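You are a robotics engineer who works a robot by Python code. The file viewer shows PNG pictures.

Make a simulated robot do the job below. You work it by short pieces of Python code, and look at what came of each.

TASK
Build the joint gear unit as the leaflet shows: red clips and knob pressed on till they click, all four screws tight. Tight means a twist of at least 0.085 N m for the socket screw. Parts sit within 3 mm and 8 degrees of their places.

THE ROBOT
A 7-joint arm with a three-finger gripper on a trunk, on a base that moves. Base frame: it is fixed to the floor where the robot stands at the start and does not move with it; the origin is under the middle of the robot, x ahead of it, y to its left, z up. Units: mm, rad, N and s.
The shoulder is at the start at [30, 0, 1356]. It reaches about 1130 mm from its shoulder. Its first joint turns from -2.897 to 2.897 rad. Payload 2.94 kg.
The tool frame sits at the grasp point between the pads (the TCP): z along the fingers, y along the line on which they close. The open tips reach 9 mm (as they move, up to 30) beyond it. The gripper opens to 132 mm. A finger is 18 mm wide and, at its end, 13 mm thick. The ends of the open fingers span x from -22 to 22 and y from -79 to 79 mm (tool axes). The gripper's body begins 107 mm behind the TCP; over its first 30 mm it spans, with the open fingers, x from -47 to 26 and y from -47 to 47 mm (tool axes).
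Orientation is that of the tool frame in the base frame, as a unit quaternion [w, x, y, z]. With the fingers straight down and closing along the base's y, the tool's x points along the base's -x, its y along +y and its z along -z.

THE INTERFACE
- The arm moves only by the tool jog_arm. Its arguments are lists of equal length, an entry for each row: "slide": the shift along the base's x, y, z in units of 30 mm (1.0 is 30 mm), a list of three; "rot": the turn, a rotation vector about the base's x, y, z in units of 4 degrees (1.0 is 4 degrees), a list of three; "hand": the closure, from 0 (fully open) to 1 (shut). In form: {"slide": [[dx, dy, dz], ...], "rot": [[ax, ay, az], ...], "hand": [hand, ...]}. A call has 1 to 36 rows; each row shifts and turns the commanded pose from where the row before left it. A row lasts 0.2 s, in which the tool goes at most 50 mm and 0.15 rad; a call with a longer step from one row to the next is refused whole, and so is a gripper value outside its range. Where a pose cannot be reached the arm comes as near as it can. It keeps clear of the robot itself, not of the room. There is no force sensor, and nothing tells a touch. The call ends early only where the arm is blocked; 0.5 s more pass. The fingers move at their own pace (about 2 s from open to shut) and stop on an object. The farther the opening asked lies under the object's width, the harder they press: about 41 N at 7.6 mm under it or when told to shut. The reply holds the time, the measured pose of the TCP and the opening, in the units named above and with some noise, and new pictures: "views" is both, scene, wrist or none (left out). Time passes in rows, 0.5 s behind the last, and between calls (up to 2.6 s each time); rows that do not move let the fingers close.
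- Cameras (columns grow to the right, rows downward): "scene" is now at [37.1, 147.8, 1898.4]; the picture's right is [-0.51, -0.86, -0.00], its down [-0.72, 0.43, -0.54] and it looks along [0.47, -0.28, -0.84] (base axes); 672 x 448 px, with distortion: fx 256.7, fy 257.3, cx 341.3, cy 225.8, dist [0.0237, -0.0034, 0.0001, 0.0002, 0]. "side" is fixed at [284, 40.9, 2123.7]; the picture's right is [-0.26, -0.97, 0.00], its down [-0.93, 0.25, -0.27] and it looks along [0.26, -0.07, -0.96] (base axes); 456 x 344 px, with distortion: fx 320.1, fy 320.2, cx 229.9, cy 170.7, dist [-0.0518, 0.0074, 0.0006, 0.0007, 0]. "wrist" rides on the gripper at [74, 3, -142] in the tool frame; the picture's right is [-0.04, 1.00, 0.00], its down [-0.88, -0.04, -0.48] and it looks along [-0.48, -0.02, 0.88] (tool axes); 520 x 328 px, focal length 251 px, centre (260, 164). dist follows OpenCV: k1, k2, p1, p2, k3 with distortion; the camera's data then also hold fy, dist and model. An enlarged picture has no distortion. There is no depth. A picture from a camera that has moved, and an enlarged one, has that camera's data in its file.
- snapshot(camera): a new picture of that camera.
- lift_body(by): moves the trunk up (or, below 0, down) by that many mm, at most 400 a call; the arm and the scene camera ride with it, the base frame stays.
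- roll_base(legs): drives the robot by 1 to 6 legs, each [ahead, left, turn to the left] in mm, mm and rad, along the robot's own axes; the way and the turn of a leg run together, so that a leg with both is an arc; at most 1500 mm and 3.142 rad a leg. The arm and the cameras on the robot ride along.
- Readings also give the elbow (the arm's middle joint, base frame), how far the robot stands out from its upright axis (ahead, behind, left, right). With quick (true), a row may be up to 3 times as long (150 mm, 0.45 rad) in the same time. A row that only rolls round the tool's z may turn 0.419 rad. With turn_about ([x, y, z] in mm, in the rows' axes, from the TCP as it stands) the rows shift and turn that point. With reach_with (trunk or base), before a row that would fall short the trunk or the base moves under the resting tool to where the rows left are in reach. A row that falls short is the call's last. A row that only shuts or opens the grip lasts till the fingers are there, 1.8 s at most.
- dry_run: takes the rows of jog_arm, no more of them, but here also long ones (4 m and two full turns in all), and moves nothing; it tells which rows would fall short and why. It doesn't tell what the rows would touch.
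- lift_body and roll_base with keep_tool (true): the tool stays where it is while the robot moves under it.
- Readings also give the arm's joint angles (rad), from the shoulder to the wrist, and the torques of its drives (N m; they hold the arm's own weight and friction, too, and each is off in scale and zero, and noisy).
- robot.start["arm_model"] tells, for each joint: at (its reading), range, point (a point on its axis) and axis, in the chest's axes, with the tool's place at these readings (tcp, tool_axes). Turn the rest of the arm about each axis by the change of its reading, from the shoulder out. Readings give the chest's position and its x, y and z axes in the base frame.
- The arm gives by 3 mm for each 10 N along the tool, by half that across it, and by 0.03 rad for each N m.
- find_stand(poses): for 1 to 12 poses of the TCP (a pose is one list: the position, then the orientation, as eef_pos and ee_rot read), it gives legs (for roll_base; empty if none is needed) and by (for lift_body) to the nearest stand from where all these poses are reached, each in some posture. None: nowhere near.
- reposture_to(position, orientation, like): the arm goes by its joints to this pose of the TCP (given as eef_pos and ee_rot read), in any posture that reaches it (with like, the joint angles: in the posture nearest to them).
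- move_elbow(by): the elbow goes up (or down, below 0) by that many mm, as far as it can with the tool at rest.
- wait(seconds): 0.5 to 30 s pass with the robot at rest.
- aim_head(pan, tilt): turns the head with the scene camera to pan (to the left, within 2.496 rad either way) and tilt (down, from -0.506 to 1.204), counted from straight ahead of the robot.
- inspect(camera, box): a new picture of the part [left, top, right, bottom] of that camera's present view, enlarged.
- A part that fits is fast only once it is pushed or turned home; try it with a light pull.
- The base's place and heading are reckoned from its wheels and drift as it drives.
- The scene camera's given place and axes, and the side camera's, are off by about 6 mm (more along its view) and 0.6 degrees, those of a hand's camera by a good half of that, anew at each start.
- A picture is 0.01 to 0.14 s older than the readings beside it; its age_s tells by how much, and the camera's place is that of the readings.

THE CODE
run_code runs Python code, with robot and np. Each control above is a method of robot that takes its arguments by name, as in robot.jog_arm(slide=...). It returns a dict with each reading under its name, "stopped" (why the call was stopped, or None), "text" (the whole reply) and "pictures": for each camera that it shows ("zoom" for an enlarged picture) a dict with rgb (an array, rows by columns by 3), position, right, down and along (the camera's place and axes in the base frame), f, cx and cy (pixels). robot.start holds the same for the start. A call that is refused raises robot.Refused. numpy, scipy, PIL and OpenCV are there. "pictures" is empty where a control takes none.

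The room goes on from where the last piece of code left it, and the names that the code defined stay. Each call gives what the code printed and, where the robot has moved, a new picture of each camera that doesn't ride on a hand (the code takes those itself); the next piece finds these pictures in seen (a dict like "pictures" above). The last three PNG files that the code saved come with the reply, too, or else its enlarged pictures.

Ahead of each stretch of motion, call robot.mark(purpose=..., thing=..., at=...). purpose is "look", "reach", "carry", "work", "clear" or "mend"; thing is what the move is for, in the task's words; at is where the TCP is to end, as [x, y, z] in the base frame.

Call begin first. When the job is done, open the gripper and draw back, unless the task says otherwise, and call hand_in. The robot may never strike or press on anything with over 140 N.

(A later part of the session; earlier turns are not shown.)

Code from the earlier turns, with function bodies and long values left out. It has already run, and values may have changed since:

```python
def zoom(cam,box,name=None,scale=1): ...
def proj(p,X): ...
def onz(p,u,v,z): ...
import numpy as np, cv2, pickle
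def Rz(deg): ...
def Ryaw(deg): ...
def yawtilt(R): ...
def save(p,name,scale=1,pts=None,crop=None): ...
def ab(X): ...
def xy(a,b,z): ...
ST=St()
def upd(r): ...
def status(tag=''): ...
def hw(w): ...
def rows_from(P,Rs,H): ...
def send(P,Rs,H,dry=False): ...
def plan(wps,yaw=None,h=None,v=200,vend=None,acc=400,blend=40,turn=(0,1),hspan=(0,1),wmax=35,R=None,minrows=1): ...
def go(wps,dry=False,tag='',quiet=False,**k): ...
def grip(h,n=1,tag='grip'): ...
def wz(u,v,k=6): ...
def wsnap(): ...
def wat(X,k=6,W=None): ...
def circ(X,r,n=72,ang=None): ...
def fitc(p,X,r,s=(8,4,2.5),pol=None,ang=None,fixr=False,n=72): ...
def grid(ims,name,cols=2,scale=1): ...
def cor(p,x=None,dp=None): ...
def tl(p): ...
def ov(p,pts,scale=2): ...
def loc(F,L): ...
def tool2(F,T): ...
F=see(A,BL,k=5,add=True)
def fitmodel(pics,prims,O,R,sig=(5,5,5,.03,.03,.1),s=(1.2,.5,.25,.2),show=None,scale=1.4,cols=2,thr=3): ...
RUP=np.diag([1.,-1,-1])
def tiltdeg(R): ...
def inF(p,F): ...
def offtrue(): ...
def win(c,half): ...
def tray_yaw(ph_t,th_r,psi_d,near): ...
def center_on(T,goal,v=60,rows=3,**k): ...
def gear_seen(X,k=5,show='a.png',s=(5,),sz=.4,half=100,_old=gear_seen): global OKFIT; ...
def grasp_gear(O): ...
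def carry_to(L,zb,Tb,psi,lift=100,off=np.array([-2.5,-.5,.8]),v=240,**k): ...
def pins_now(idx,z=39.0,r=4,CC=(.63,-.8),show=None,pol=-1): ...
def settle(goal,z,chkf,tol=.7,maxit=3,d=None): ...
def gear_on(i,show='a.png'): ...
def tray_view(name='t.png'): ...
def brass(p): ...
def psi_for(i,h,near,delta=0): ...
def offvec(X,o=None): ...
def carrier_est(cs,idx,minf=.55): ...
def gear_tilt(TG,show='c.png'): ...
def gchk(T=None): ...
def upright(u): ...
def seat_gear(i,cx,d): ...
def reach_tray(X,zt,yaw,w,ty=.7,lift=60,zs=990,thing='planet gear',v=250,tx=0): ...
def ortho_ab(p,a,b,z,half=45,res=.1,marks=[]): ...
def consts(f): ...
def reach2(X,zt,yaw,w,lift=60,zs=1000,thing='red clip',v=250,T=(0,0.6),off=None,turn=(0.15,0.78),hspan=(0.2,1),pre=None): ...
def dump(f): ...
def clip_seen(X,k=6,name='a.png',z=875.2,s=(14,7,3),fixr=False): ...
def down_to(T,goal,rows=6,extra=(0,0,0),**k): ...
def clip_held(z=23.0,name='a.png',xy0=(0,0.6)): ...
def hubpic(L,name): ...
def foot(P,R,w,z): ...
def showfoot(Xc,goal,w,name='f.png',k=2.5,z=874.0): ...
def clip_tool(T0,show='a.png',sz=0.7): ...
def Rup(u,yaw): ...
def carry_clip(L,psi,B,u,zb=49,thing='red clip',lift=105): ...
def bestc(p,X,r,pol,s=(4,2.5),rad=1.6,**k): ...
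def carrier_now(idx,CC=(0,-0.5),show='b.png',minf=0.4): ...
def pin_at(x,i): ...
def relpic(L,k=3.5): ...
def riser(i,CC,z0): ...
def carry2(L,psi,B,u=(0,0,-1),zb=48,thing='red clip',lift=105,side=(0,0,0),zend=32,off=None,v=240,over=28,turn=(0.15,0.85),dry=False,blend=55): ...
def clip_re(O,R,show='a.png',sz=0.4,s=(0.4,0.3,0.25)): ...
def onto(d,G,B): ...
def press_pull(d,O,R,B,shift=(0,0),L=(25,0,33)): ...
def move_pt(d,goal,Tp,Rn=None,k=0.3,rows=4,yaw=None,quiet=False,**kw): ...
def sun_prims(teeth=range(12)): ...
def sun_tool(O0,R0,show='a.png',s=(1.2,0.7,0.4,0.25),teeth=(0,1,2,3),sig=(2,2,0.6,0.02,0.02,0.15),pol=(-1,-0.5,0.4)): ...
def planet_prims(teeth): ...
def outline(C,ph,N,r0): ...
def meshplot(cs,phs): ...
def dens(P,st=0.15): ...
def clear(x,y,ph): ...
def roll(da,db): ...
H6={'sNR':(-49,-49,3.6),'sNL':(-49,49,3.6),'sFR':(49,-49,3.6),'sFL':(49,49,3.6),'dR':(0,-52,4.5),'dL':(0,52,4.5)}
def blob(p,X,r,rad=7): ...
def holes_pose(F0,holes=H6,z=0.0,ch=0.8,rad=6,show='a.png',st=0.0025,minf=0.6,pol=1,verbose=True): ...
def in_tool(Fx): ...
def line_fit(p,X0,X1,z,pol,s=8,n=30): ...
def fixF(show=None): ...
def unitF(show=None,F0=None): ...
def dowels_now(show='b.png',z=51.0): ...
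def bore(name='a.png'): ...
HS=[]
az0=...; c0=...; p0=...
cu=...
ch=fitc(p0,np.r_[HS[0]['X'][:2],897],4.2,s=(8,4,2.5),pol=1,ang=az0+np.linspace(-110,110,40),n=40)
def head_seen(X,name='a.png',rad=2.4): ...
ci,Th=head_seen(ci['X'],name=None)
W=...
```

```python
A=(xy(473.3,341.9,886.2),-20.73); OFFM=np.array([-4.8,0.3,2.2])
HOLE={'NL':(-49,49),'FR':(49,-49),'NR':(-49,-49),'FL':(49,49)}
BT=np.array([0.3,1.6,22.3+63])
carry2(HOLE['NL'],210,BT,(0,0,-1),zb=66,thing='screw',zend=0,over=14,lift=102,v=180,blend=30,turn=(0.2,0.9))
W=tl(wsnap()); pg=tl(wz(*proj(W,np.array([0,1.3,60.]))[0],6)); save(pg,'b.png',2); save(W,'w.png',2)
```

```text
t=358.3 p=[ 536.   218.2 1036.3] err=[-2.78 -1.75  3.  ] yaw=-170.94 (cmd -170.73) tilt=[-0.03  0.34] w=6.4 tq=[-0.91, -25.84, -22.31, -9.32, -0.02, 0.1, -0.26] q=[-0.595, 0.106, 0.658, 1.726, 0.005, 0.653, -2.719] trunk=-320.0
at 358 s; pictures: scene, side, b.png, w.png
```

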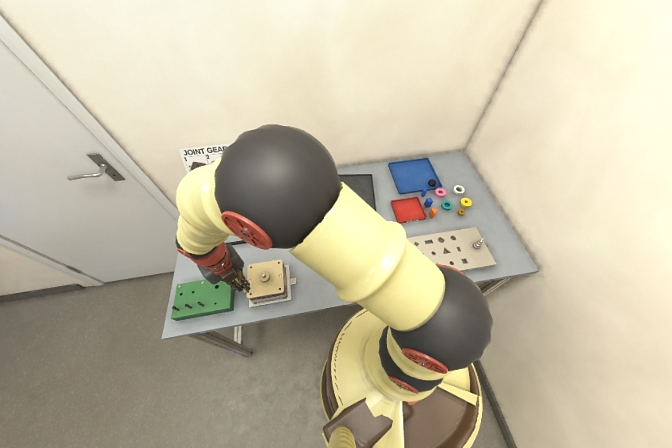

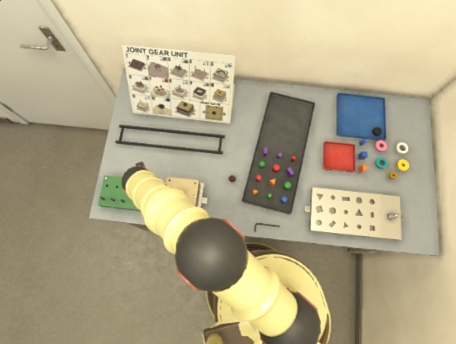

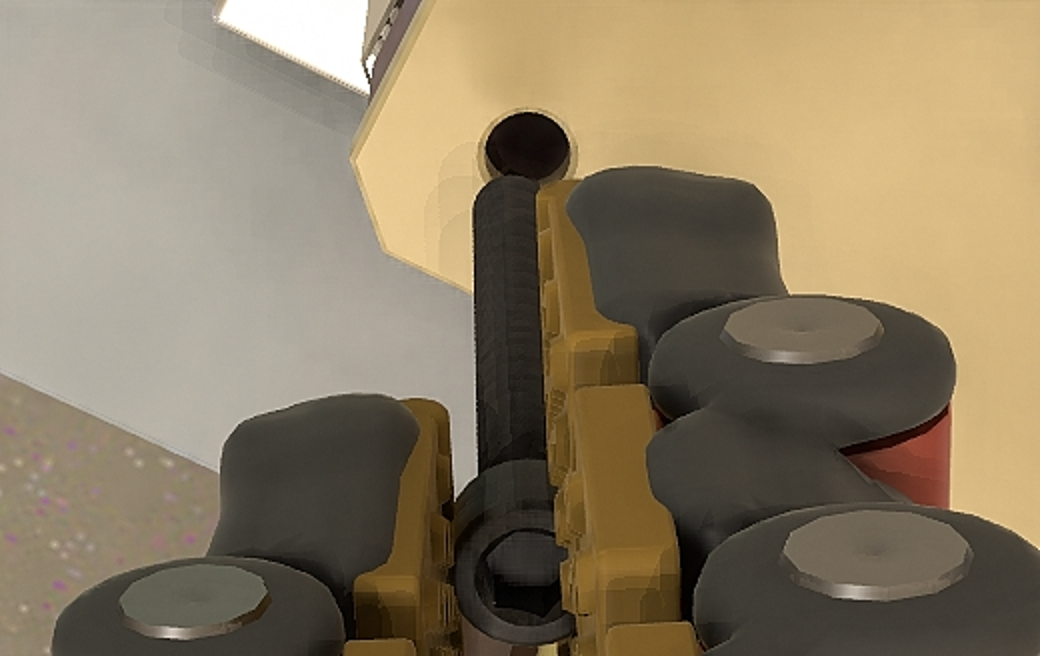

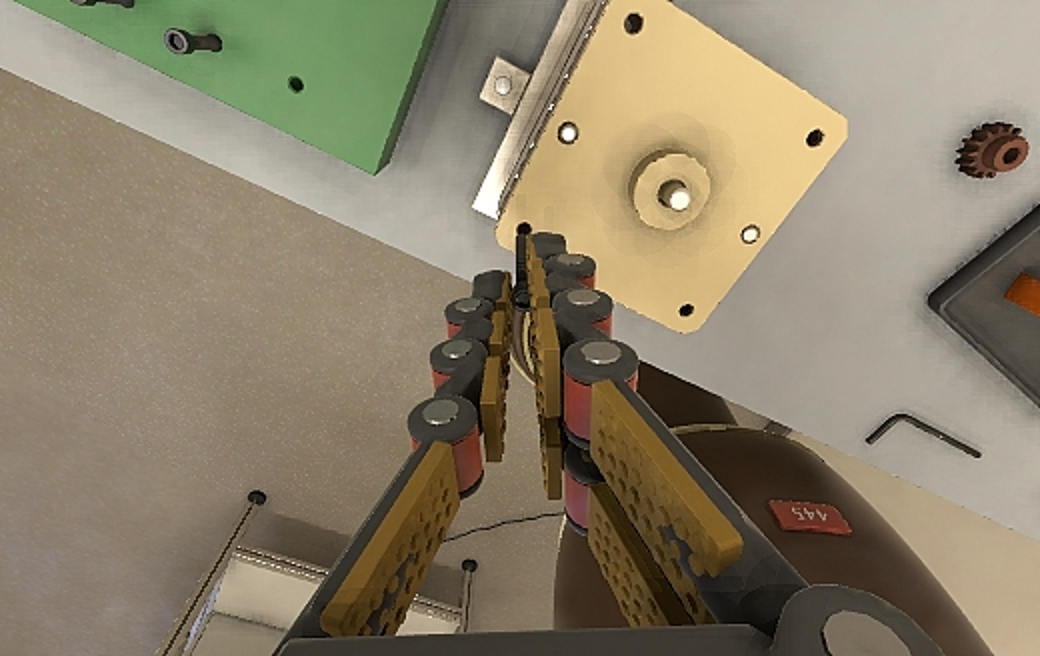

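```python
def screw_prims(L):
    return [dict(t='c',c=(0,0,0),r=3.35,pol=1,ang=np.arange(20,200,6)),
            dict(t='s',c=(0,0),r=3.0,z=(-L+4,-20),n=24,sides=(1,-1),pol=1),
            dict(t='c',c=(0,0,-L+0.7),r=3.0,pol=1,ang=np.arange(30,91,6)),
            dict(t='c',c=(0,0,-L),r=2.35,pol=1,ang=np.arange(-30,31,6))]
for L in (59,61,63,66):
    O,R,inf=fitmodel([pg],screw_prims(L),np.array([0.3,1.6,22.3]),RUP,sig=(2,2,0.4,0.05,0.05,0.001),s=(1.5,0.7,0.35,0.25),thr=2,show='a.png' if L==61 else None,scale=2,cols=1)
    print(L,O.round(2),tiltdeg(R),(O+R@[0,0,-L]).round(2),inf['n'],inf['inl'],inf['rms'])
ps=robot.snapshot(camera='scene')['pictures']['scene']
u,v=proj(ps,ST.p+np.array([0,0,-60]))[0]
zs_=zoom('scene',[int(u-28),int(v-20),int(u+28),int(v+18)],'b.png',1.6)
```

```text
59 [-0.89  1.72 22.24] [-2.9  0.7] [ 2.09  1.   81.16] 70 0.89 0.045
61 [-1.03  1.7  22.09] [-2.36  0.69] [ 1.49  0.97 83.03] 67 0.94 0.039
63 [-1.03  1.71 22.1 ] [-1.68  0.71] [ 0.82  0.92 85.07] 67 0.94 0.041
66 [-0.48  1.7  21.98] [-0.31  0.72] [-0.12  0.87 87.98] 68 0.91 0.042
at 358 s; pictures: a.png, b.png
```

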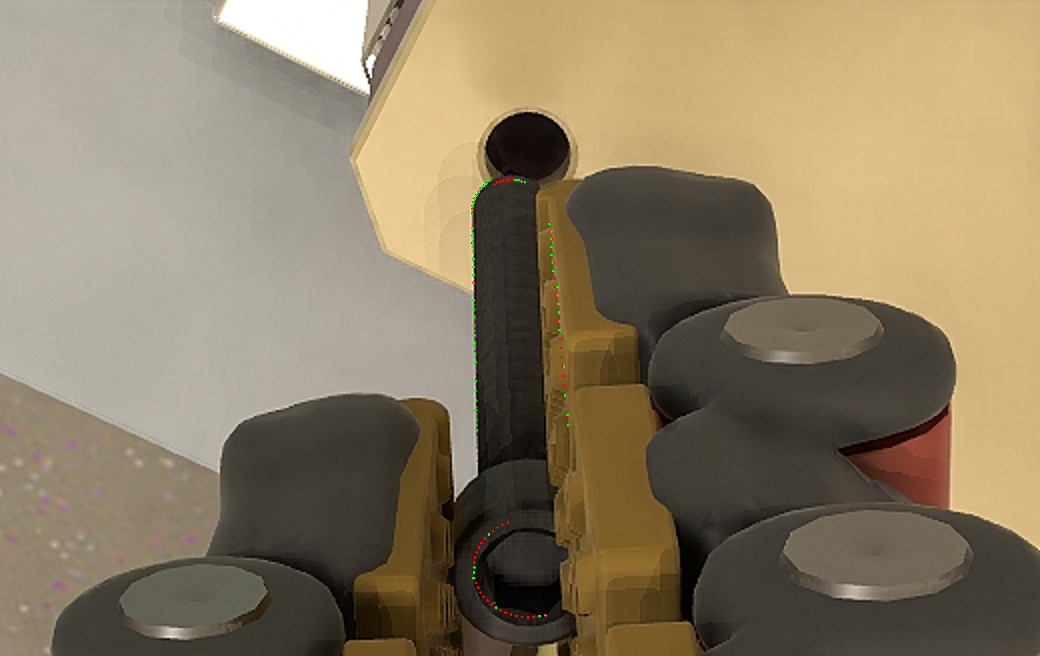

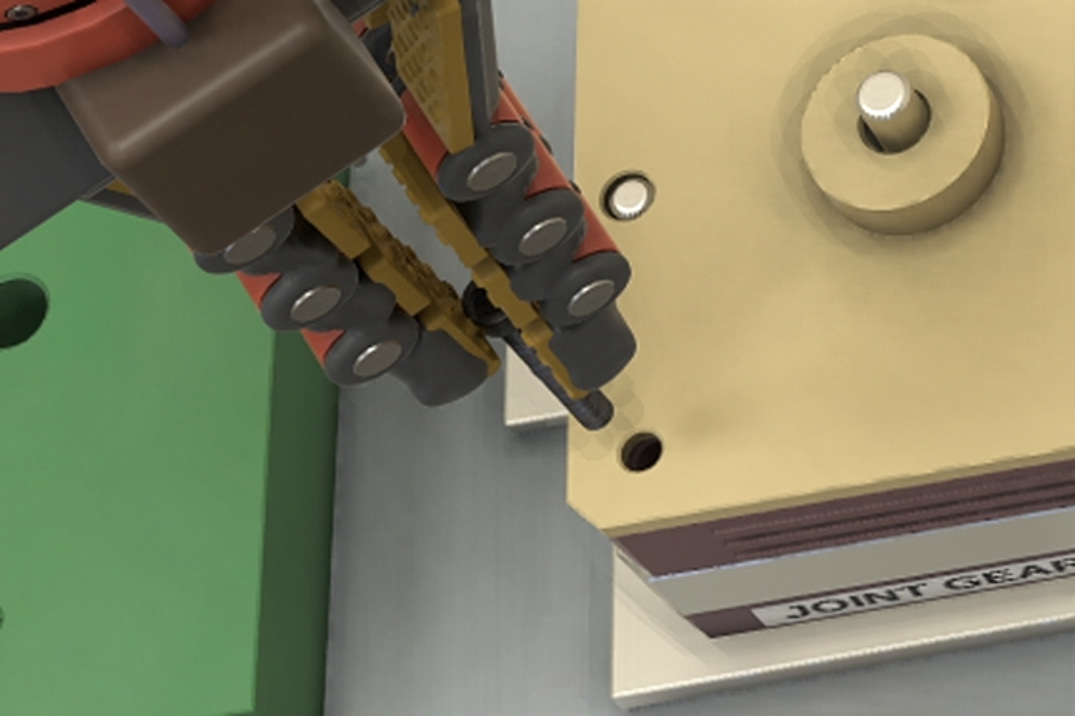

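```python
S4={k:H6[k] for k in ('sNR','sNL','sFR','sFL')}
def coverF(holes=S4,show=None,rad=3,verbose=False,minf=0.55):
    global F
    F=holes_pose(A,holes=holes,z=52.0,show=show,rad=rad,verbose=verbose,minf=minf); 
    print('frame',ab(F[0]).round(2),'%.2f'%F[1],len(ST.prs),'holes; off',offtrue().round(2)); return F
coverF(show='a.png',verbose=True)
def scene_at(L,Lref,rref=3.6,half=21):
    ps=robot.snapshot(camera='scene')['pictures']['scene']
    u,v=proj(ps,loc(F,L))[0]
    p=dict(robot.inspect(camera='scene',box=[int(u-half*1.5),int(v-half),int(u+half*1.5),int(v+half)])['pictures']['zoom'])
    Rf=F[2]; p['position']=Rf.T@(p['position']-F[0])
    for k in ('right','down','along'): p[k]=Rf.T@p[k]
    return p
sp=scene_at((-49,49,70),None)
X=blob(sp,np.array([-49,49,51.2]),3.6,14); ch=fitc(sp,X,3.6,s=(3,2),pol=1); print(ch['X'],ch['r'],ch['frac'],sp['f'],sp['rgb'].shape)
sp['position']=sp['position']+(np.array([-49,49,51.2])-ch['X'])
pw=inF(wz(*proj(tl(ST.W),np.array([0,1.3,60.]))[0],6),F)
O0=tool2(F,(0.3,1.7,22.2)); Rt=F[2].T@ST.W['Rt']@RUP
for L in (60,62,64,66):
    tp=tool2(F,np.array([1.49,0.97,83.03])+ (L-61)*np.array([-0.325,-0.02,1.0]))
    print(L,tp.round(2),(proj(sp,tp+[0,0,0.7])[0]).round(1))
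pts=[(proj(sp,circ(tool2(F,np.array([1.49,0.97,83.03])+ (L-61)*np.array([-0.325,-0.02,1.0]))+[0,0,0.7],3,24)),c_) for L,c_ in ((60,'red'),(63,'lime'),(66,'blue'))]
u,v=proj(sp,np.array([-49,49,64.]))[0]
ov(sp,pts,5).crop((5*u-400,5*v-350,5*u+400,5*v+300)).save('b.png')
```

```text
frame [474.44 341.42 886.49] yaw -20.79 tilt mrad [ 1.99 -1.77] res px 0.0875
frame [474.44 341.42 886.49] -20.79 4 holes; off [-3.92  1.72  3.7 ]
[-50.09  46.78  51.2 ] 3.6334429909643857 1.0 2750.9 (448, 672, 3)
60 [-48.61  50.89  68.76] [344.3 236.3]
62 [-49.2   50.59  66.76] [347.2 240.1]
64 [-49.8   50.29  64.77] [350.  243.9]
66 [-50.39  49.99  62.77] [352.8 247.6]
at 358 s; pictures: a.png, b.png
```

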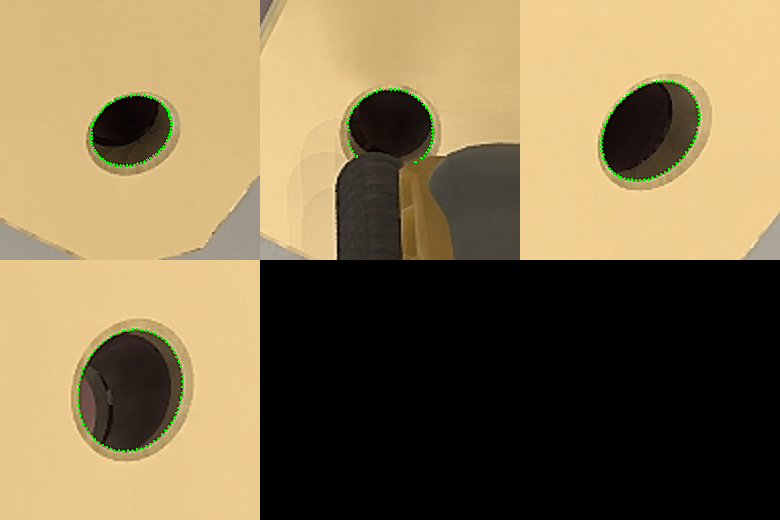

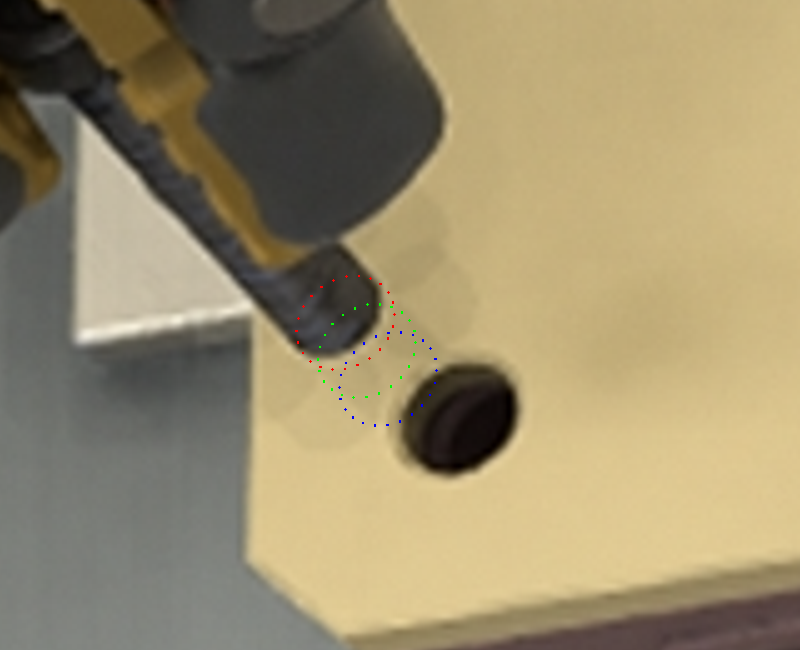

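```python
TIP=np.array([2.4,1.02,80.3]); HEAD=np.array([0.1,1.7,20.3])
u=(HEAD-TIP)/np.linalg.norm(HEAD-TIP)
d=tool2(F,TIP); print(d)
G=np.array(HOLE['NL'],float)
OFFM=np.array([-4.5,0.8,2.6])
move_pt(d,(G[0],G[1],55.0),TIP,Rn=Rup(u,ST.yaw),k=0.6,rows=5)
S3={k:v for k,v in S4.items()}
coverF(); d=tool2(F,TIP); print('tip',d.round(2),'head',tool2(F,HEAD).round(2))
def tippic(G,name='a.png'):
    p=inF(wz(*proj(inF(ST.W,F),np.r_[G,56])[0],6),F)
    sp=scene_at((G[0],G[1],60),None); 
    u,v=proj(sp,np.r_[G,56.])[0]
    a_=ov(p,[(proj(p,circ(np.r_[G,51.2],3.6,30)),'lime')],3).crop((780-300,492-250,780+300,492+350))
    b_=ov(sp,[],4).crop((4*u-300,4*v-300,4*u+300,4*v+300))
    grid([a_,b_],name,2)
tippic(G)
```

```text
[-48.07  51.16  70.48]
 t=359.6 p=[ 536.2  217.8 1021.5] err=[-3.83 -2.5   3.01] yaw=-171.05 (cmd -170.73) tilt=[-1.32  2.2 ] w=6.4 tq=[-1.45, -25.99, -23.42, -9.19, -0.02, 0.16, -0.28] q=[-0.595, 0.154, 0.66, 1.696, 0.003, 0.674, -2.716] trunk=-320.0
frame [474.38 341.71 885.97] -20.79 3 holes; off [-5.04  1.66  2.99]
tip [-49.5   48.54  54.98] head [-49.41  48.98 115.03]
at 360 s; pictures: scene, side, a.png
```

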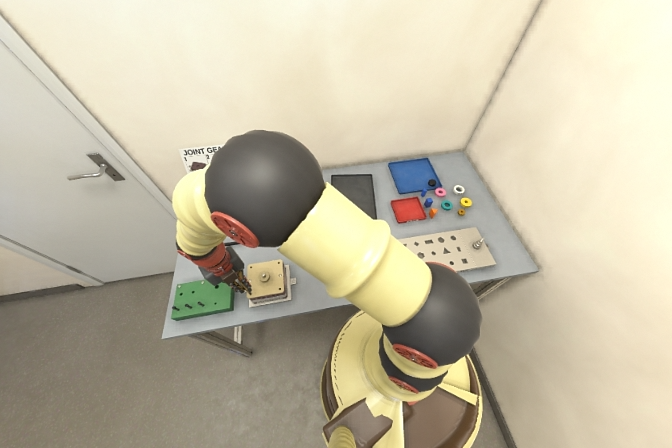

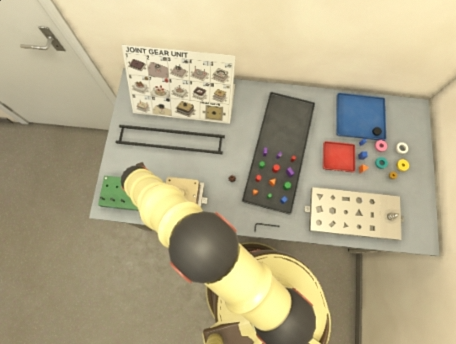

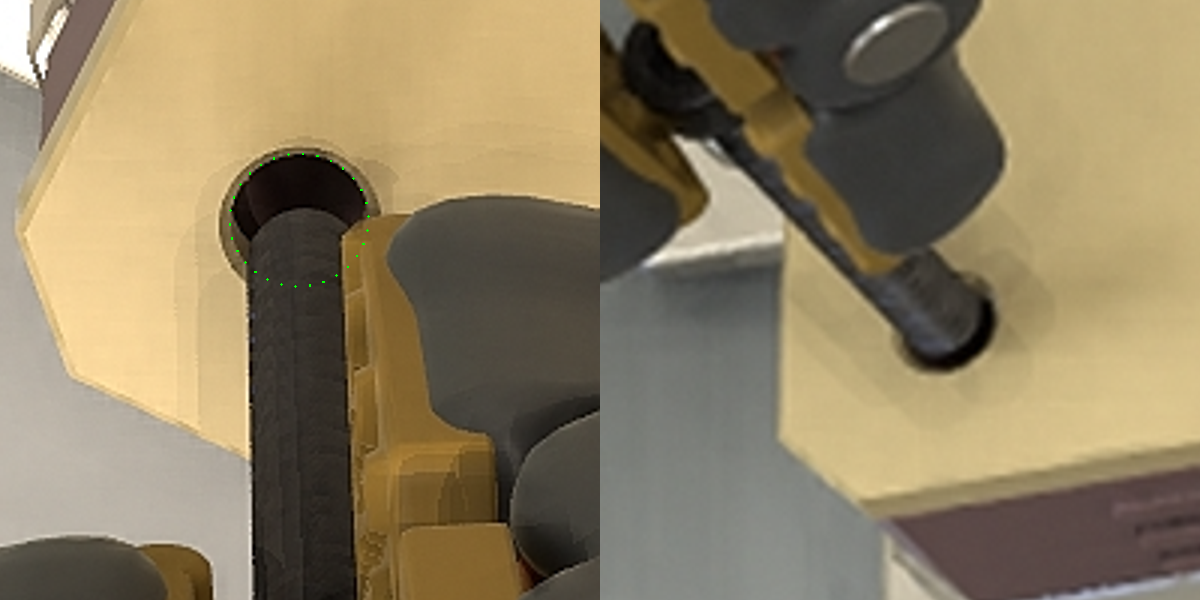

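```python
G2=G+np.array([-0.2,-0.4])
move_pt(d,(G2[0],G2[1],40.0),TIP,k=0.0,rows=5)
coverF(); d=tool2(F,TIP); print('tip',d.round(2),'head',tool2(F,HEAD).round(2))
if d[2]<42:
    move_pt(d,(G2[0],G2[1],15.0),TIP,k=0.3,rows=6)
    coverF(); d=tool2(F,TIP); print('tip',d.round(2),'head',tool2(F,HEAD).round(2))
tippic(G)
```

```text
t=361.1 p=[ 535.9  217.6 1008. ] err=[-4.44 -2.64  4.49] yaw=-171.05 (cmd -170.73) tilt=[-1.32  2.2 ] w=6.4 tq=[-0.61, -25.69, -22.5, -7.9, 0.03, 0.08, -0.32] q=[-0.593, 0.173, 0.674, 1.689, 0.003, 0.648, -2.717] trunk=-320.0
frame [473.98 341.3  886.34] -20.84 2 holes; off [-5.39  1.07  4.  ]
tip [-48.82  48.12  41.01] head [-48.81  48.44 101.06]
 t=362.6 p=[535.8 219.3 981.8] err=[-4.08 -1.45  3.88] yaw=-170.94 (cmd -170.73) tilt=[-1.2   2.09] w=6.4 tq=[-2.13, -26.22, -22.66, -7.9, 0.31, -0.14, -0.22] q=[-0.597, 0.209, 0.695, 1.677, 0.003, 0.6, -2.716] trunk=-320.0
frame [474.51 341.35 886.07] -20.74 2 holes; off [-4.71  1.79  4.78]
tip [-49.48  49.52  16.19] head [-49.56  49.75  76.24]
at 363 s; pictures: scene, side, a.png
```

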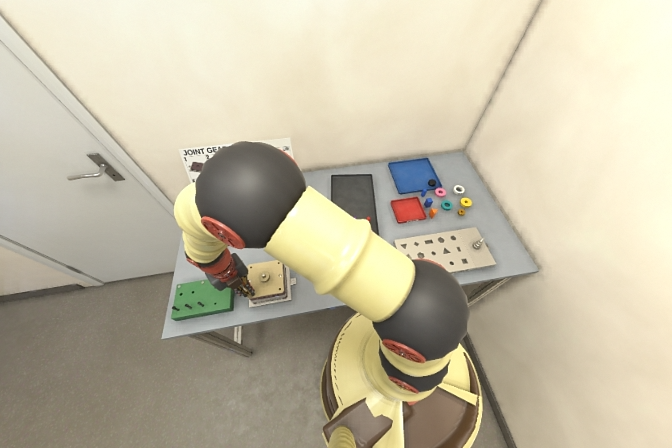

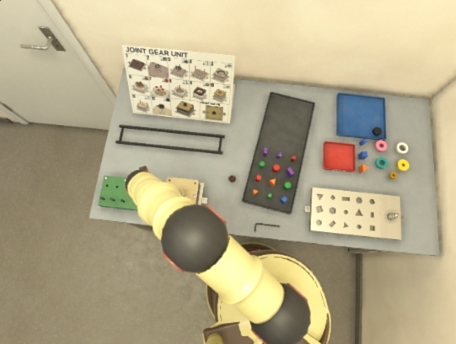

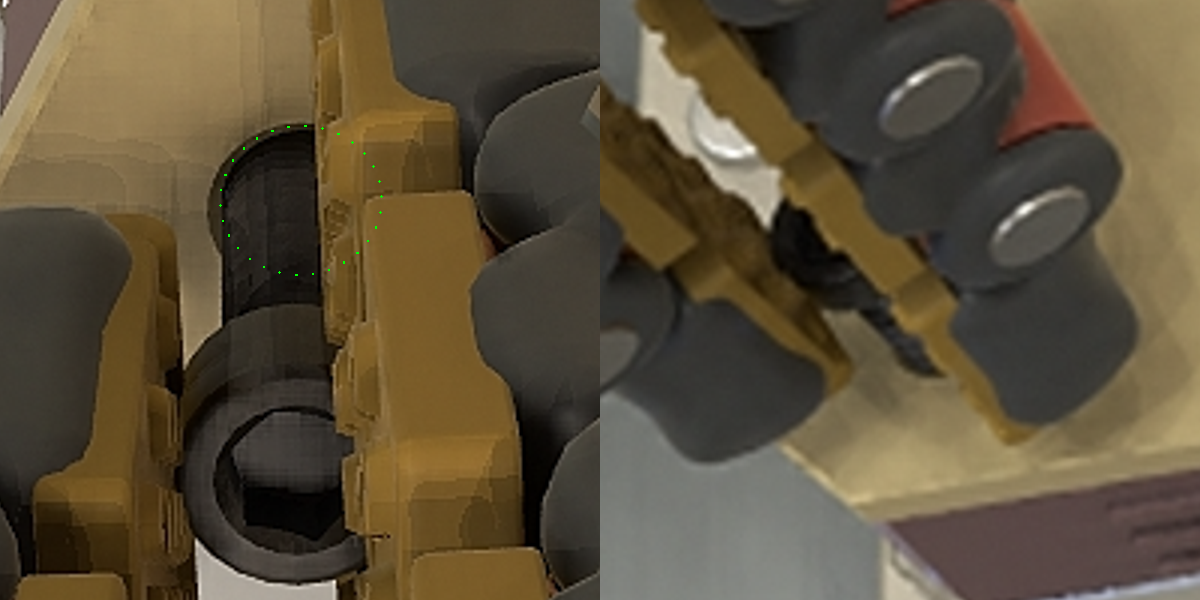

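```python
def head_tool(T0,name=None):
    W=tl(wsnap()); p=tl(wz(*proj(W,np.array(T0,float))[0],6))
    PR=[dict(t='c',c=(0,0,0),r=3.35,pol=1,ang=np.arange(-10,200,6))]
    best=None
    for dx in (0,-0.7,0.7,-1.4,1.4):
        O,R,inf=fitmodel([p],PR,np.array(T0,float)+[dx,0,0],RUP,sig=(2,2,0.01,0.001,0.001,0.001),s=(0.5,0.3,0.25),thr=2)
        if best is None or inf['n']*inf['inl']>best[1]['n']*best[1]['inl']: best=(O,inf)
    O,inf=best
    zx0=O[2]+O[0]*(O[2]+142)/(74-O[0])
    print('head in tool',O.round(2),inf['n'],inf['inl'],'-> z at x=0: %.2f'%zx0)
    if name: fitmodel([p],PR,O,RUP,sig=(2,2,0.01,0.001,0.001,0.001),s=(0.25,),thr=2,show=name,scale=2,cols=1)
    return O,zx0,p
O,zx0,p=head_tool(HEAD)
move_pt(d,(G2[0],G2[1],4.5),TIP,k=0.3,rows=4)
coverF(); d=tool2(F,TIP); print('tip',d.round(2),'head',tool2(F,HEAD).round(2),'fingertip z',tool2(F,(0,0,30))[2].round(2))
grip(hw(17))
coverF(); p=inF(wz(*proj(inF(ST.W,F),np.r_[G,58])[0],6),F)
for zz in (59,61):
    c=bestc(p,np.r_[G,zz],3.35,1,rad=1.6); c=fitc(p,c['X'],3.35,s=(3,2.5),pol=1); print(zz,c['X'].round(2),c['r'],c['frac'])
save(p,'a.png',2,pts=[(c['E'],'lime')])
```

```text
head in tool [-0.75  1.76 20.3 ] 35 1.0 -> z at x=0: 18.68
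 t=363.7 p=[534.6 217.4 970. ] err=[-5.   -2.6   3.12] yaw=-170.94 (cmd -170.73) tilt=[-1.09  2.1 ] w=6.4 tq=[-0.81, -27.6, -22.01, -7.87, -0.04, 0.13, -0.34] q=[-0.593, 0.223, 0.707, 1.674, 0.01, 0.572, -2.724] trunk=-320.0
frame [474.3  341.04 886.65] -20.75 2 holes; off [-4.85  1.77  3.25]
tip [-49.74  48.84   3.62] head [-49.68  48.88  63.67] fingertip z 53.96
grip t=364.7 p=[535.  217.7 970.9] err=[-4.6  -2.3   4.02] yaw=-170.94 (cmd -170.73) tilt=[-1.09  2.21] w=16.9 tq=[-0.79, -26.03, -21.92, -7.82, 0.03, 0.13, -0.35] q=[-0.593, 0.223, 0.707, 1.674, 0.01, 0.576, -2.724] trunk=-320.0
frame [474.4  341.35 886.83] -20.74 2 holes; off [-5.08  1.63  3.81]
59 [-50.34  47.77  59.  ] 3.329276456079266 1.0
61 [-49.47  48.27  61.  ] 3.2886895259078903 1.0
at 365 s; pictures: scene, side, a.png
```

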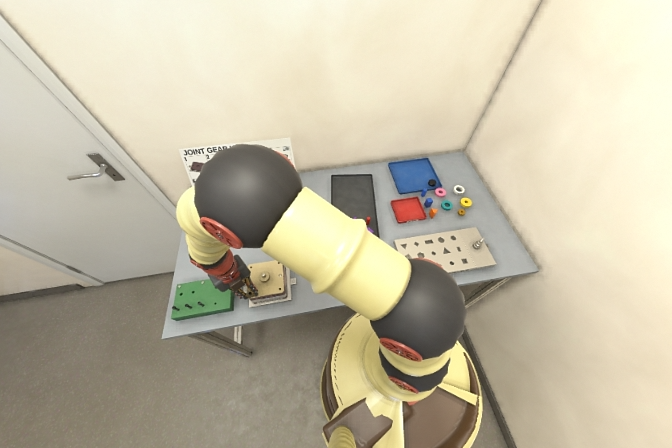

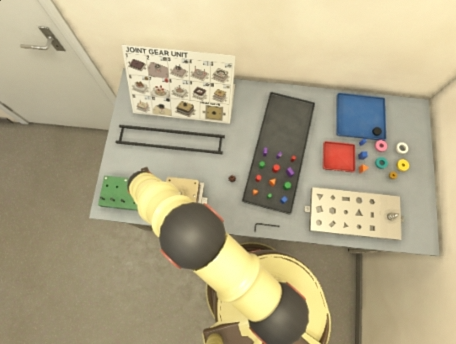

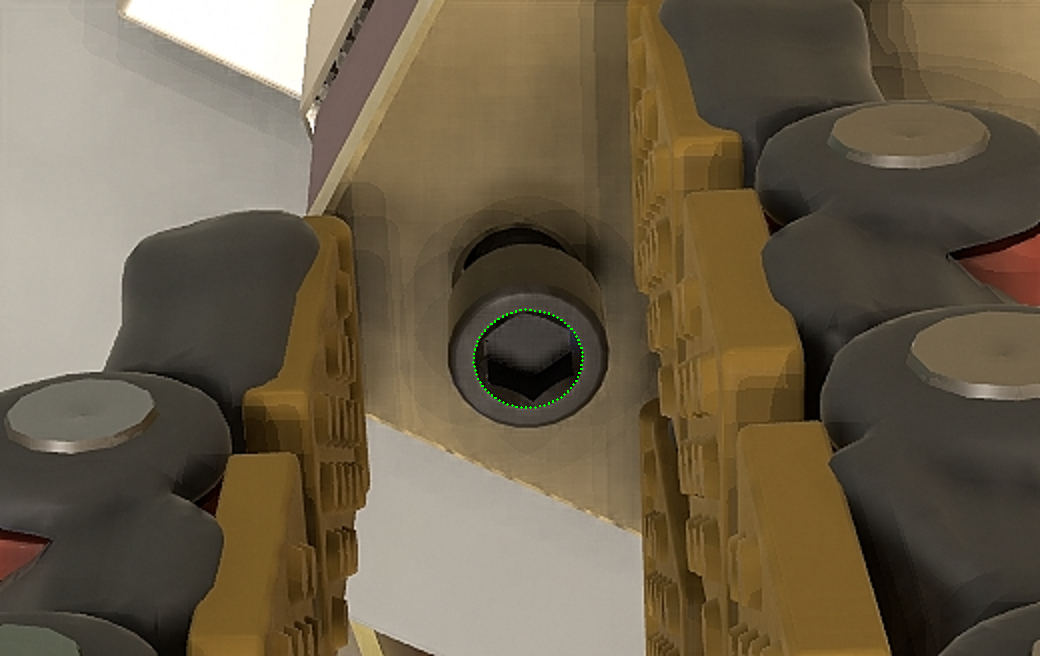

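```python
robot.mark(purpose='work',thing='screw',at=loc(A,(G[0],G[1],84)).round(1).tolist())
HV=np.array([0.0,1.7,22.3])
d=tool2(F,HV); print(d)
move_pt(d,(-49.15,48.5,61.7),HV,Rn=Ryaw(ST.yaw+4),yaw=ST.yaw+4,k=0.2,rows=3)
def head_now(G,z,name='a.png',quiet=False):
    coverF(); p=inF(wz(*proj(inF(ST.W,F),np.r_[G,z-2])[0],6),F)
    c=bestc(p,np.r_[G,z],3.33,1,rad=1.6,s=(3,2.5))
    T=ST.W['Rt'].T@(F[0]+F[2]@c['X']-ST.W['P'])
    print('head',c['X'].round(2),'frac %.2f'%c['frac'],'tool',T.round(2),'TCP z %.2f'%tool2(F,(0,0,0))[2])
    if name: save(p,name,1.6,pts=[(c['E'],'lime')])
    return c,T,p
c,T,p=head_now(G,61.7)
```

```text
[-49.87  48.49  62.24]
 t=365.6 p=[534.8 218.4 970. ] err=[-4.37 -1.02  3.37] yaw=-166.79 (cmd -166.73) tilt=[-0.03  0.23] w=16.9 tq=[-1.03, -26.44, -21.92, -7.23, 0.04, 0.08, -0.31] q=[-0.595, 0.199, 0.721, 1.696, 0.002, 0.524, -2.789] trunk=-320.0
frame [474.18 342.55 886.58] -20.82 3 holes; off [-5.14  2.08  3.5 ]
head [-49.25  48.48  61.7 ] frac 0.99 tool [ 0.27  2.16 22.23] TCP z 83.93
at 366 s; pictures: scene, side, a.png
```

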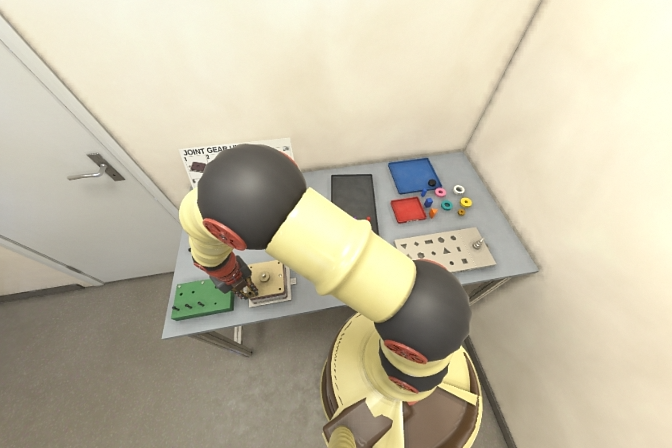

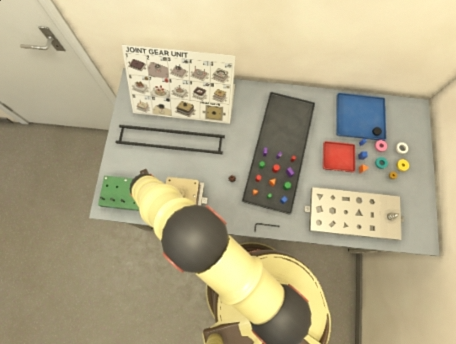

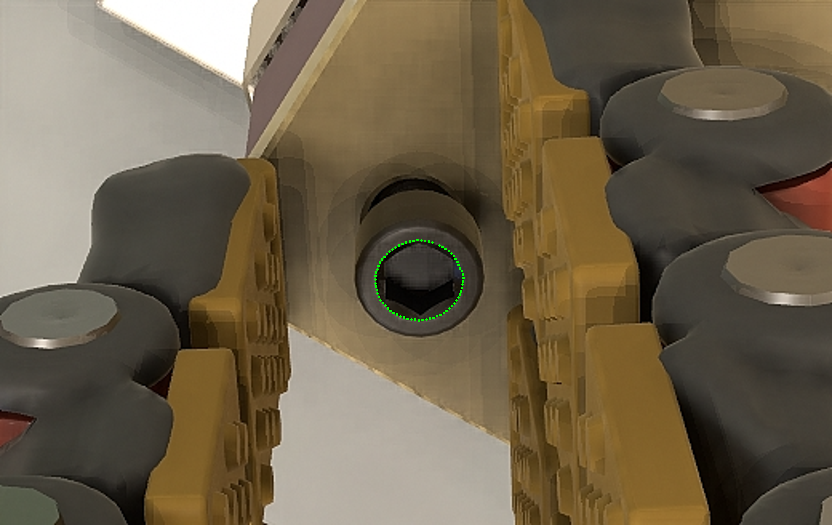

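```python
AX=np.array([-0.1,1.7,0.0])
def twist(deg,step=20,about=AX,h=None,dry=False,quiet=False,pre=0):
    """roll the hand by deg (counter-clockwise from above) round a vertical through the tool point 'about'"""
    n=int(np.ceil(abs(deg)/step)); w=np.ones(n)
    if n>=4: w=np.r_[0.5,np.ones(n-1),0.5]
    a=deg*w/w.sum(); h=ST.H if h is None else h
    a=np.r_[np.zeros(pre),a]
    k=dict(slide=[[0,0,0]]*len(a),rot=[[0,0,float(x/4)] for x in a],hand=[float(h)]*len(a))
    piv=ST.CR@np.array(about,float)
    if np.linalg.norm(piv)>0: k['turn_about']=piv.tolist()
    if dry: print(robot.dry_run(**k)['text'][:200]); return
    r=robot.jog_arm(**k); upd(r)
    ST.C=ST.C+piv-Rz(deg)@piv; ST.CR=Rz(deg)@ST.CR; ST.yaw+=deg; ST.H=h
    if r['stopped']: print('STOPPED',r['stopped'])
    if not quiet: status()
    return r
grip(hw(1.5))
c,T,p=head_now(G,61.7,name='a.png')
go([ST.C+np.array([0,0,-1.3])],minrows=1,R=ST.CR,quiet=True)
twist(-320,dry=True)
try:
    twist(-100,step=18)
except robot.Refused as e: print('refused',e)
c,T,p=head_now(G,61.5,name='b.png')
grid(['a.png','b.png'],'g.png',2,0.8)
```

```text
grip t=366.8 p=[535.  218.3 969.7] err=[-4.17 -1.12  3.07] yaw=-166.79 (cmd -166.73) tilt=[-0.14  0.21] w=4.6 tq=[-1.4, -26.98, -23.95, -9.68, 0.11, -0.63, -0.42] q=[-0.595, 0.202, 0.721, 1.693, 0.0, 0.527, -2.787] trunk=-320.0
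frame [473.96 342.41 886.71] -20.86 3 holes; off [-5.14  1.89  3.33]
head [-49.29  48.4   61.7 ] frac 0.60 tool [ 0.18  2.   22.06] TCP z 83.76
every row is in reach
 t=369.0 p=[537.  215.7 968.9] err=[-4.17 -2.04  3.57] yaw=93.00 (cmd 93.27) tilt=[-0.25  0.24] w=4.6 tq=[-1.15, -25.97, -22.29, -9.15, -0.22, -0.89, -0.29] q=[-0.59, 0.208, 0.716, 1.693, 0.0, 0.525, -1.042] trunk=-320.0
frame [474.03 341.56 886.2 ] -20.73 1 holes; off [-4.51  1.74  4.02]
head [-49.38  48.44  61.5 ] frac 0.60 tool [ 0.28  2.08 21.66] TCP z 83.15
at 369 s; pictures: scene, side, a.png, b.png, g.png
```

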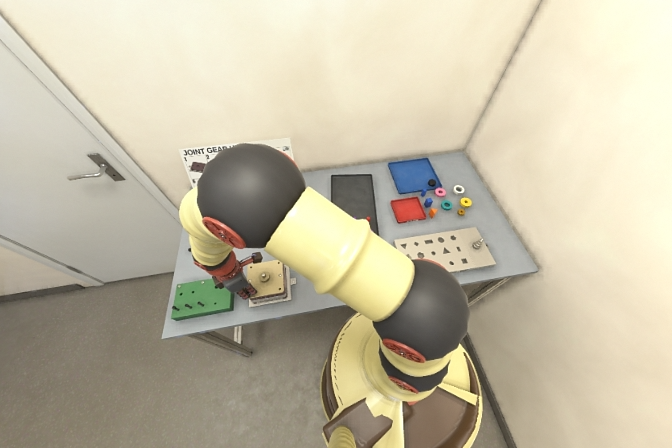

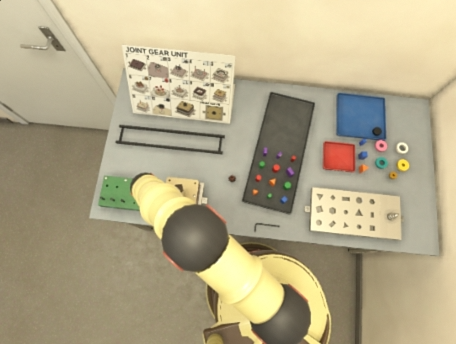

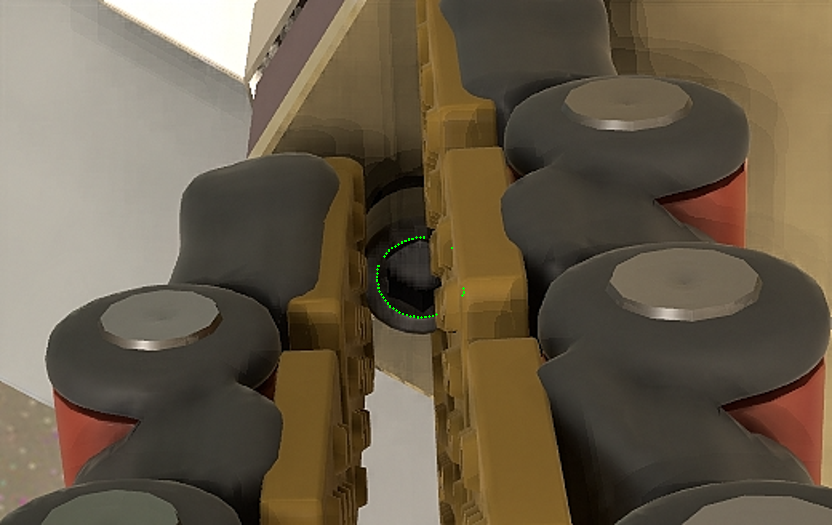

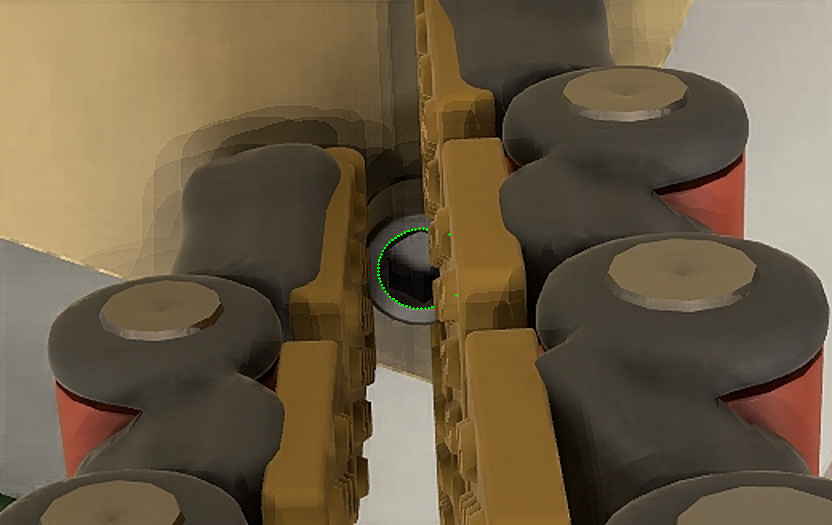

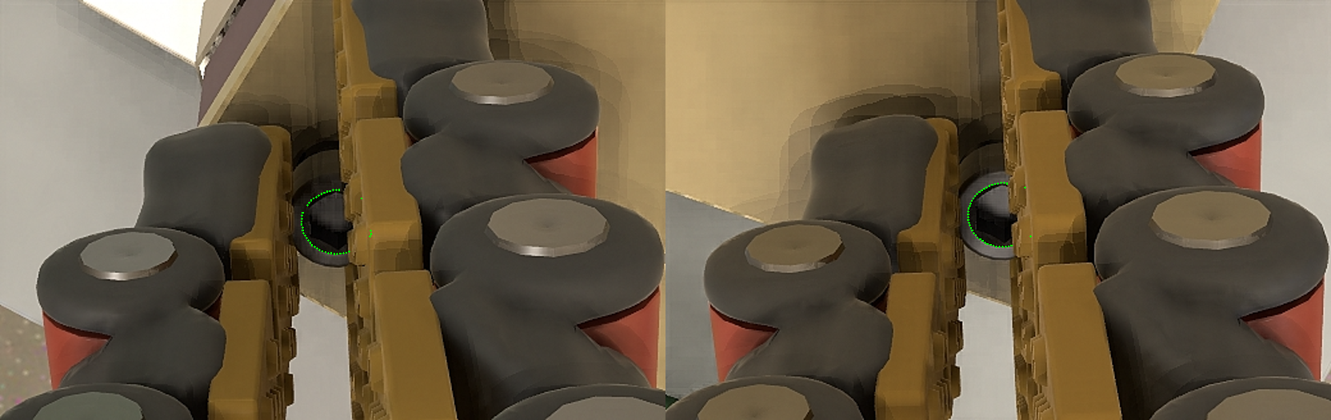

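```python
AX=np.array([0.0,2.0,0.0])
print(ST.r["joints allow a turn about the tool's z of"])
twist(-218,step=21,about=AX)
print(ST.r["joints allow a turn about the tool's z of"])
c,T,p=head_now(G,60.8,name='b.png')
```

```text
[4.014, -1.92]
 t=371.9 p=[534.1 216.5 969.4] err=[-3.43 -2.26  4.07] yaw=-124.97 (cmd -124.73) tilt=[-0.26  0.25] w=4.6 tq=[-0.86, -27.3, -23.16, -8.84, 0.09, -0.49, -0.39] q=[-0.595, 0.206, 0.714, 1.7, 0.0, 0.522, 2.768] trunk=-320.0
[0.175, -5.76]
frame [474.28 341.46 886.03] -20.85 2 holes; off [-4.71  1.43  3.87]
head [-49.27  48.34  60.8 ] frac 0.61 tool [ 0.03  2.04 22.19] TCP z 83.00
at 372 s; pictures: scene, side, b.png
```

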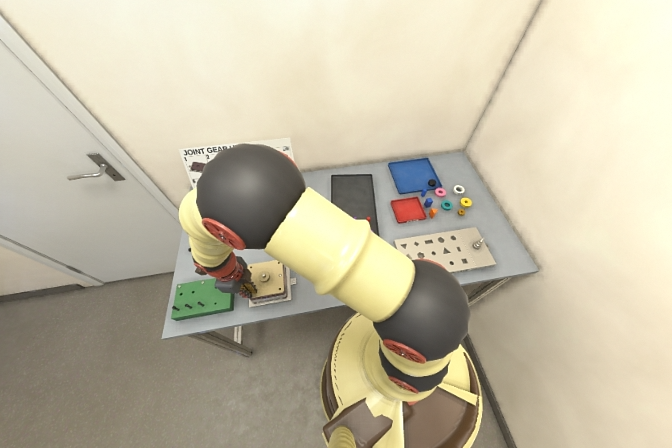

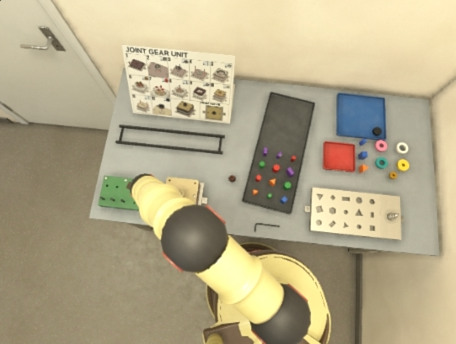

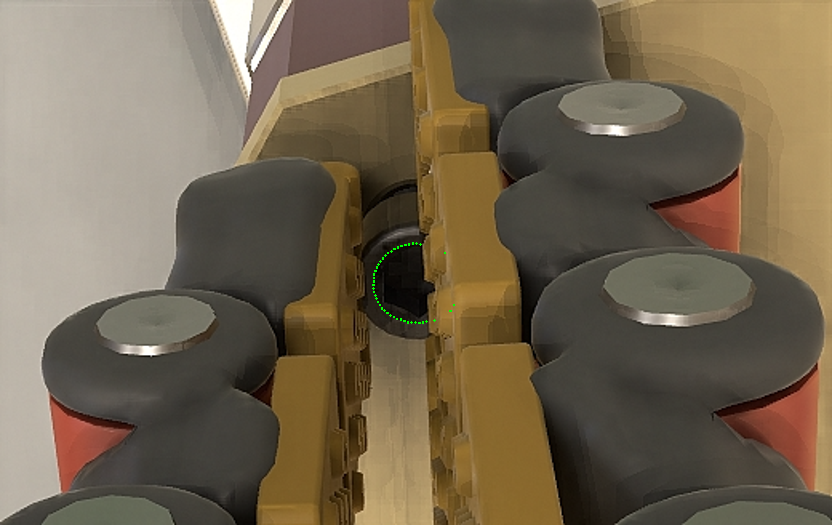

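```python
robot.mark(purpose='clear',thing='screw',at=(ST.p+np.array([0,0,30])).round(1).tolist())
grip(hw(20))
c,T,p=head_now(G,60.8,name='a.png')
SX=[xy(428.7,521.0+40*i,928.5) for i in range(4)]
OFFT=np.array([-3.5,-2.3,3.2])
def reach3(X,zt,yaw,w,T=(0.15,1.9),lift=26,zs=None,thing='screw',purpose='reach',off=None,turn=(0.12,0.88),v=200,blend=16,hspan=(0.2,1),wmax=40):
    off=OFFT if off is None else off
    tgt=np.r_[X[:2],zt]-Ryaw(yaw)@np.r_[T,0]-off
    robot.mark(purpose=purpose,thing=thing,at=(tgt+off).round(1).tolist())
    z=ST.C[2]+lift if zs is None else max(zs,ST.C[2]+lift)
    P,Rs,H,yy=plan([np.r_[ST.C[:2],z],np.r_[tgt[:2],max(z,tgt[2]+12)],tgt],yaw=yaw,turn=turn,h=hw(w),hspan=hspan,v=v,acc=200,blend=blend,wmax=wmax)
    return P,Rs,H,yy
def yaws(Rs): return np.array([yawtilt(R)[0] for R in Rs])
P,Rs,H,yy=reach3(SX[1],971,35,22)
print(len(P),yaws(Rs).round(0),np.array(P)[:,2].round(0))
print(robot.dry_run(**rows_from(P[:36],Rs[:36],H[:36]))['text'][:200])
```

```text
grip t=372.6 p=[534.4 218.2 969.2] err=[-3.13 -0.56  3.87] yaw=-124.97 (cmd -124.73) tilt=[-0.26  0.25] w=20.1 tq=[-0.85, -26.54, -21.64, -7.89, -0.05, -0.04, -0.24] q=[-0.595, 0.208, 0.714, 1.698, 0.0, 0.525, 2.768] trunk=-320.0
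frame [473.57 341.89 885.94] -20.80 2 holes; off [-3.38  1.09  4.14]
head [-49.29  48.32  60.8 ] frac 1.00 tool [-1.07  1.21 22.47] TCP z 83.27
33 [-125. -125. -125. -125. -124. -121. -117. -112. -105.  -97.  -89.  -81.  -73.  -65.  -57.  -49.  -41.  -33.  -25.  -17.   -9.   -1.    7.   15.   22.   28.
   32.   34.   35.   35.   35.   35.   35.] [966. 967. 969. 972. 976. 980. 984. 989. 991. 991. 991. 991. 991. 991. 991. 991. 991. 991. 991. 991. 991. 991. 991. 991. 990. 987. 982. 978. 974. 972. 970.
 968. 968.]
every row is in reach
at 373 s; pictures: scene, side, a.png
```

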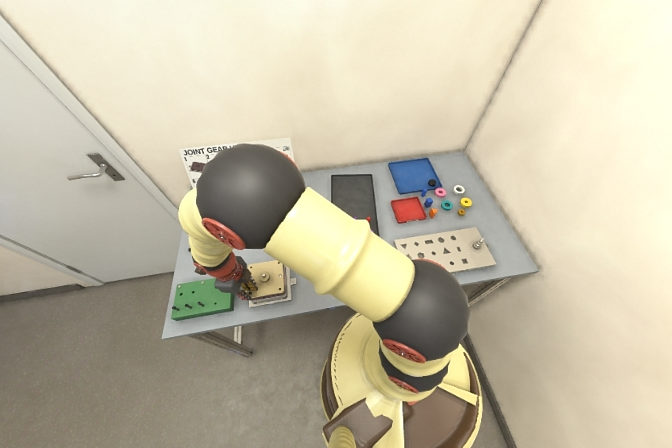

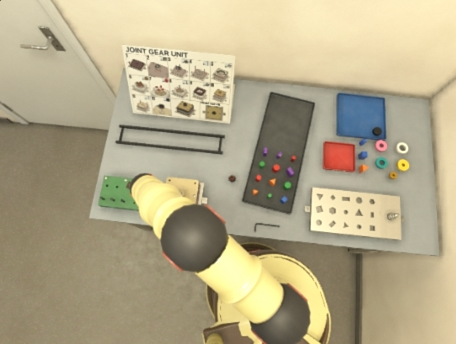

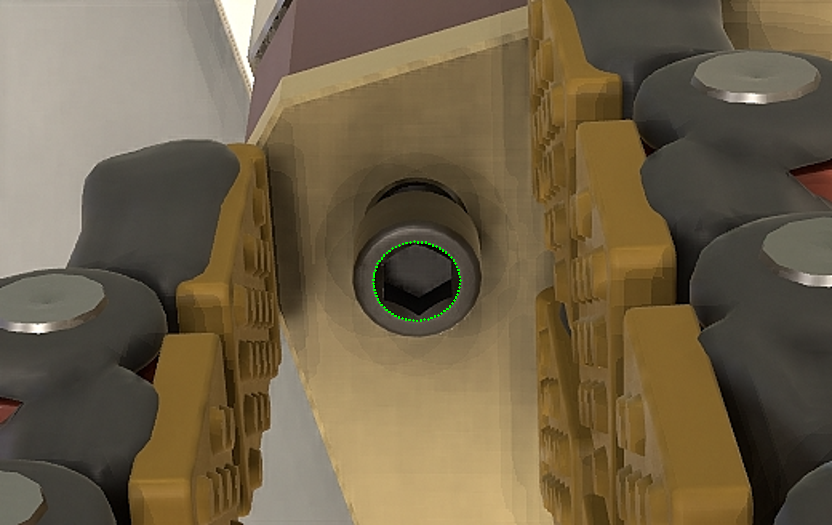

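```python
send(P,Rs,H); ST.yaw=yy; status()
def head_seen(X,name='a.png',rad=2.4):
    p=cor(wat(X,6)); ST.W=p
    ci=bestc(p,X,3.3,1,rad=rad); ci=fitc(p,ci['X'],3.3,s=(3,2.5),pol=1)
    T=p['Rt'].T@(ci['X']-p['P'])
    print('head',ab(ci['X']).round(2),'ri %.3f (%.2f)'%(ci['r'],ci['frac']),'tool',T.round(2),'P-C',(p['P']-ST.C).round(2))
    if name: save(p,name,1.6,pts=[(ci['E'],'lime')])
    return ci,T
ci,Th=head_seen(SX[1])
if ci['frac']>0.85:
    down_to(Th,(0.15,1.9,22.6),rows=5,extra=0.5*(ST.W['P']-ST.C-OFFT))
    ci,Th=head_seen(ci['X'],name='b.png')
```

```text
t=379.3 p=[600.2 373.7 970.5] err=[-3.18 -1.42  2.7 ] yaw=34.91 (cmd 35.00) tilt=[-0.11 -0.03] w=22.0 tq=[-0.42, -35.05, -24.96, -9.13, -0.01, -0.06, -0.17] q=[-0.742, 0.517, 0.559, 1.325, -0.002, 0.738, 0.124] trunk=-320.0
head [429.11 561.86 928.5 ] ri 3.284 (0.99) tool [ 0.49  1.45 42.61] P-C [-2.78 -0.93  3.31]
 t=380.7 p=[600.5 373.7 951.9] err=[-3.23 -1.54  4.05] yaw=34.91 (cmd 35.00) tilt=[-0.11 -0.03] w=22.0 tq=[-0.49, -35.96, -24.19, -9.48, 0.11, -0.02, -0.28] q=[-0.744, 0.543, 0.571, 1.316, -0.002, 0.709, 0.124] trunk=-320.0
head [429.63 561.98 928.5 ] ri 3.285 (1.00) tool [-0.44  1.28 23.07] P-C [-3.47 -1.6   3.72]
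at 381 s; pictures: scene, side, a.png, b.png
```

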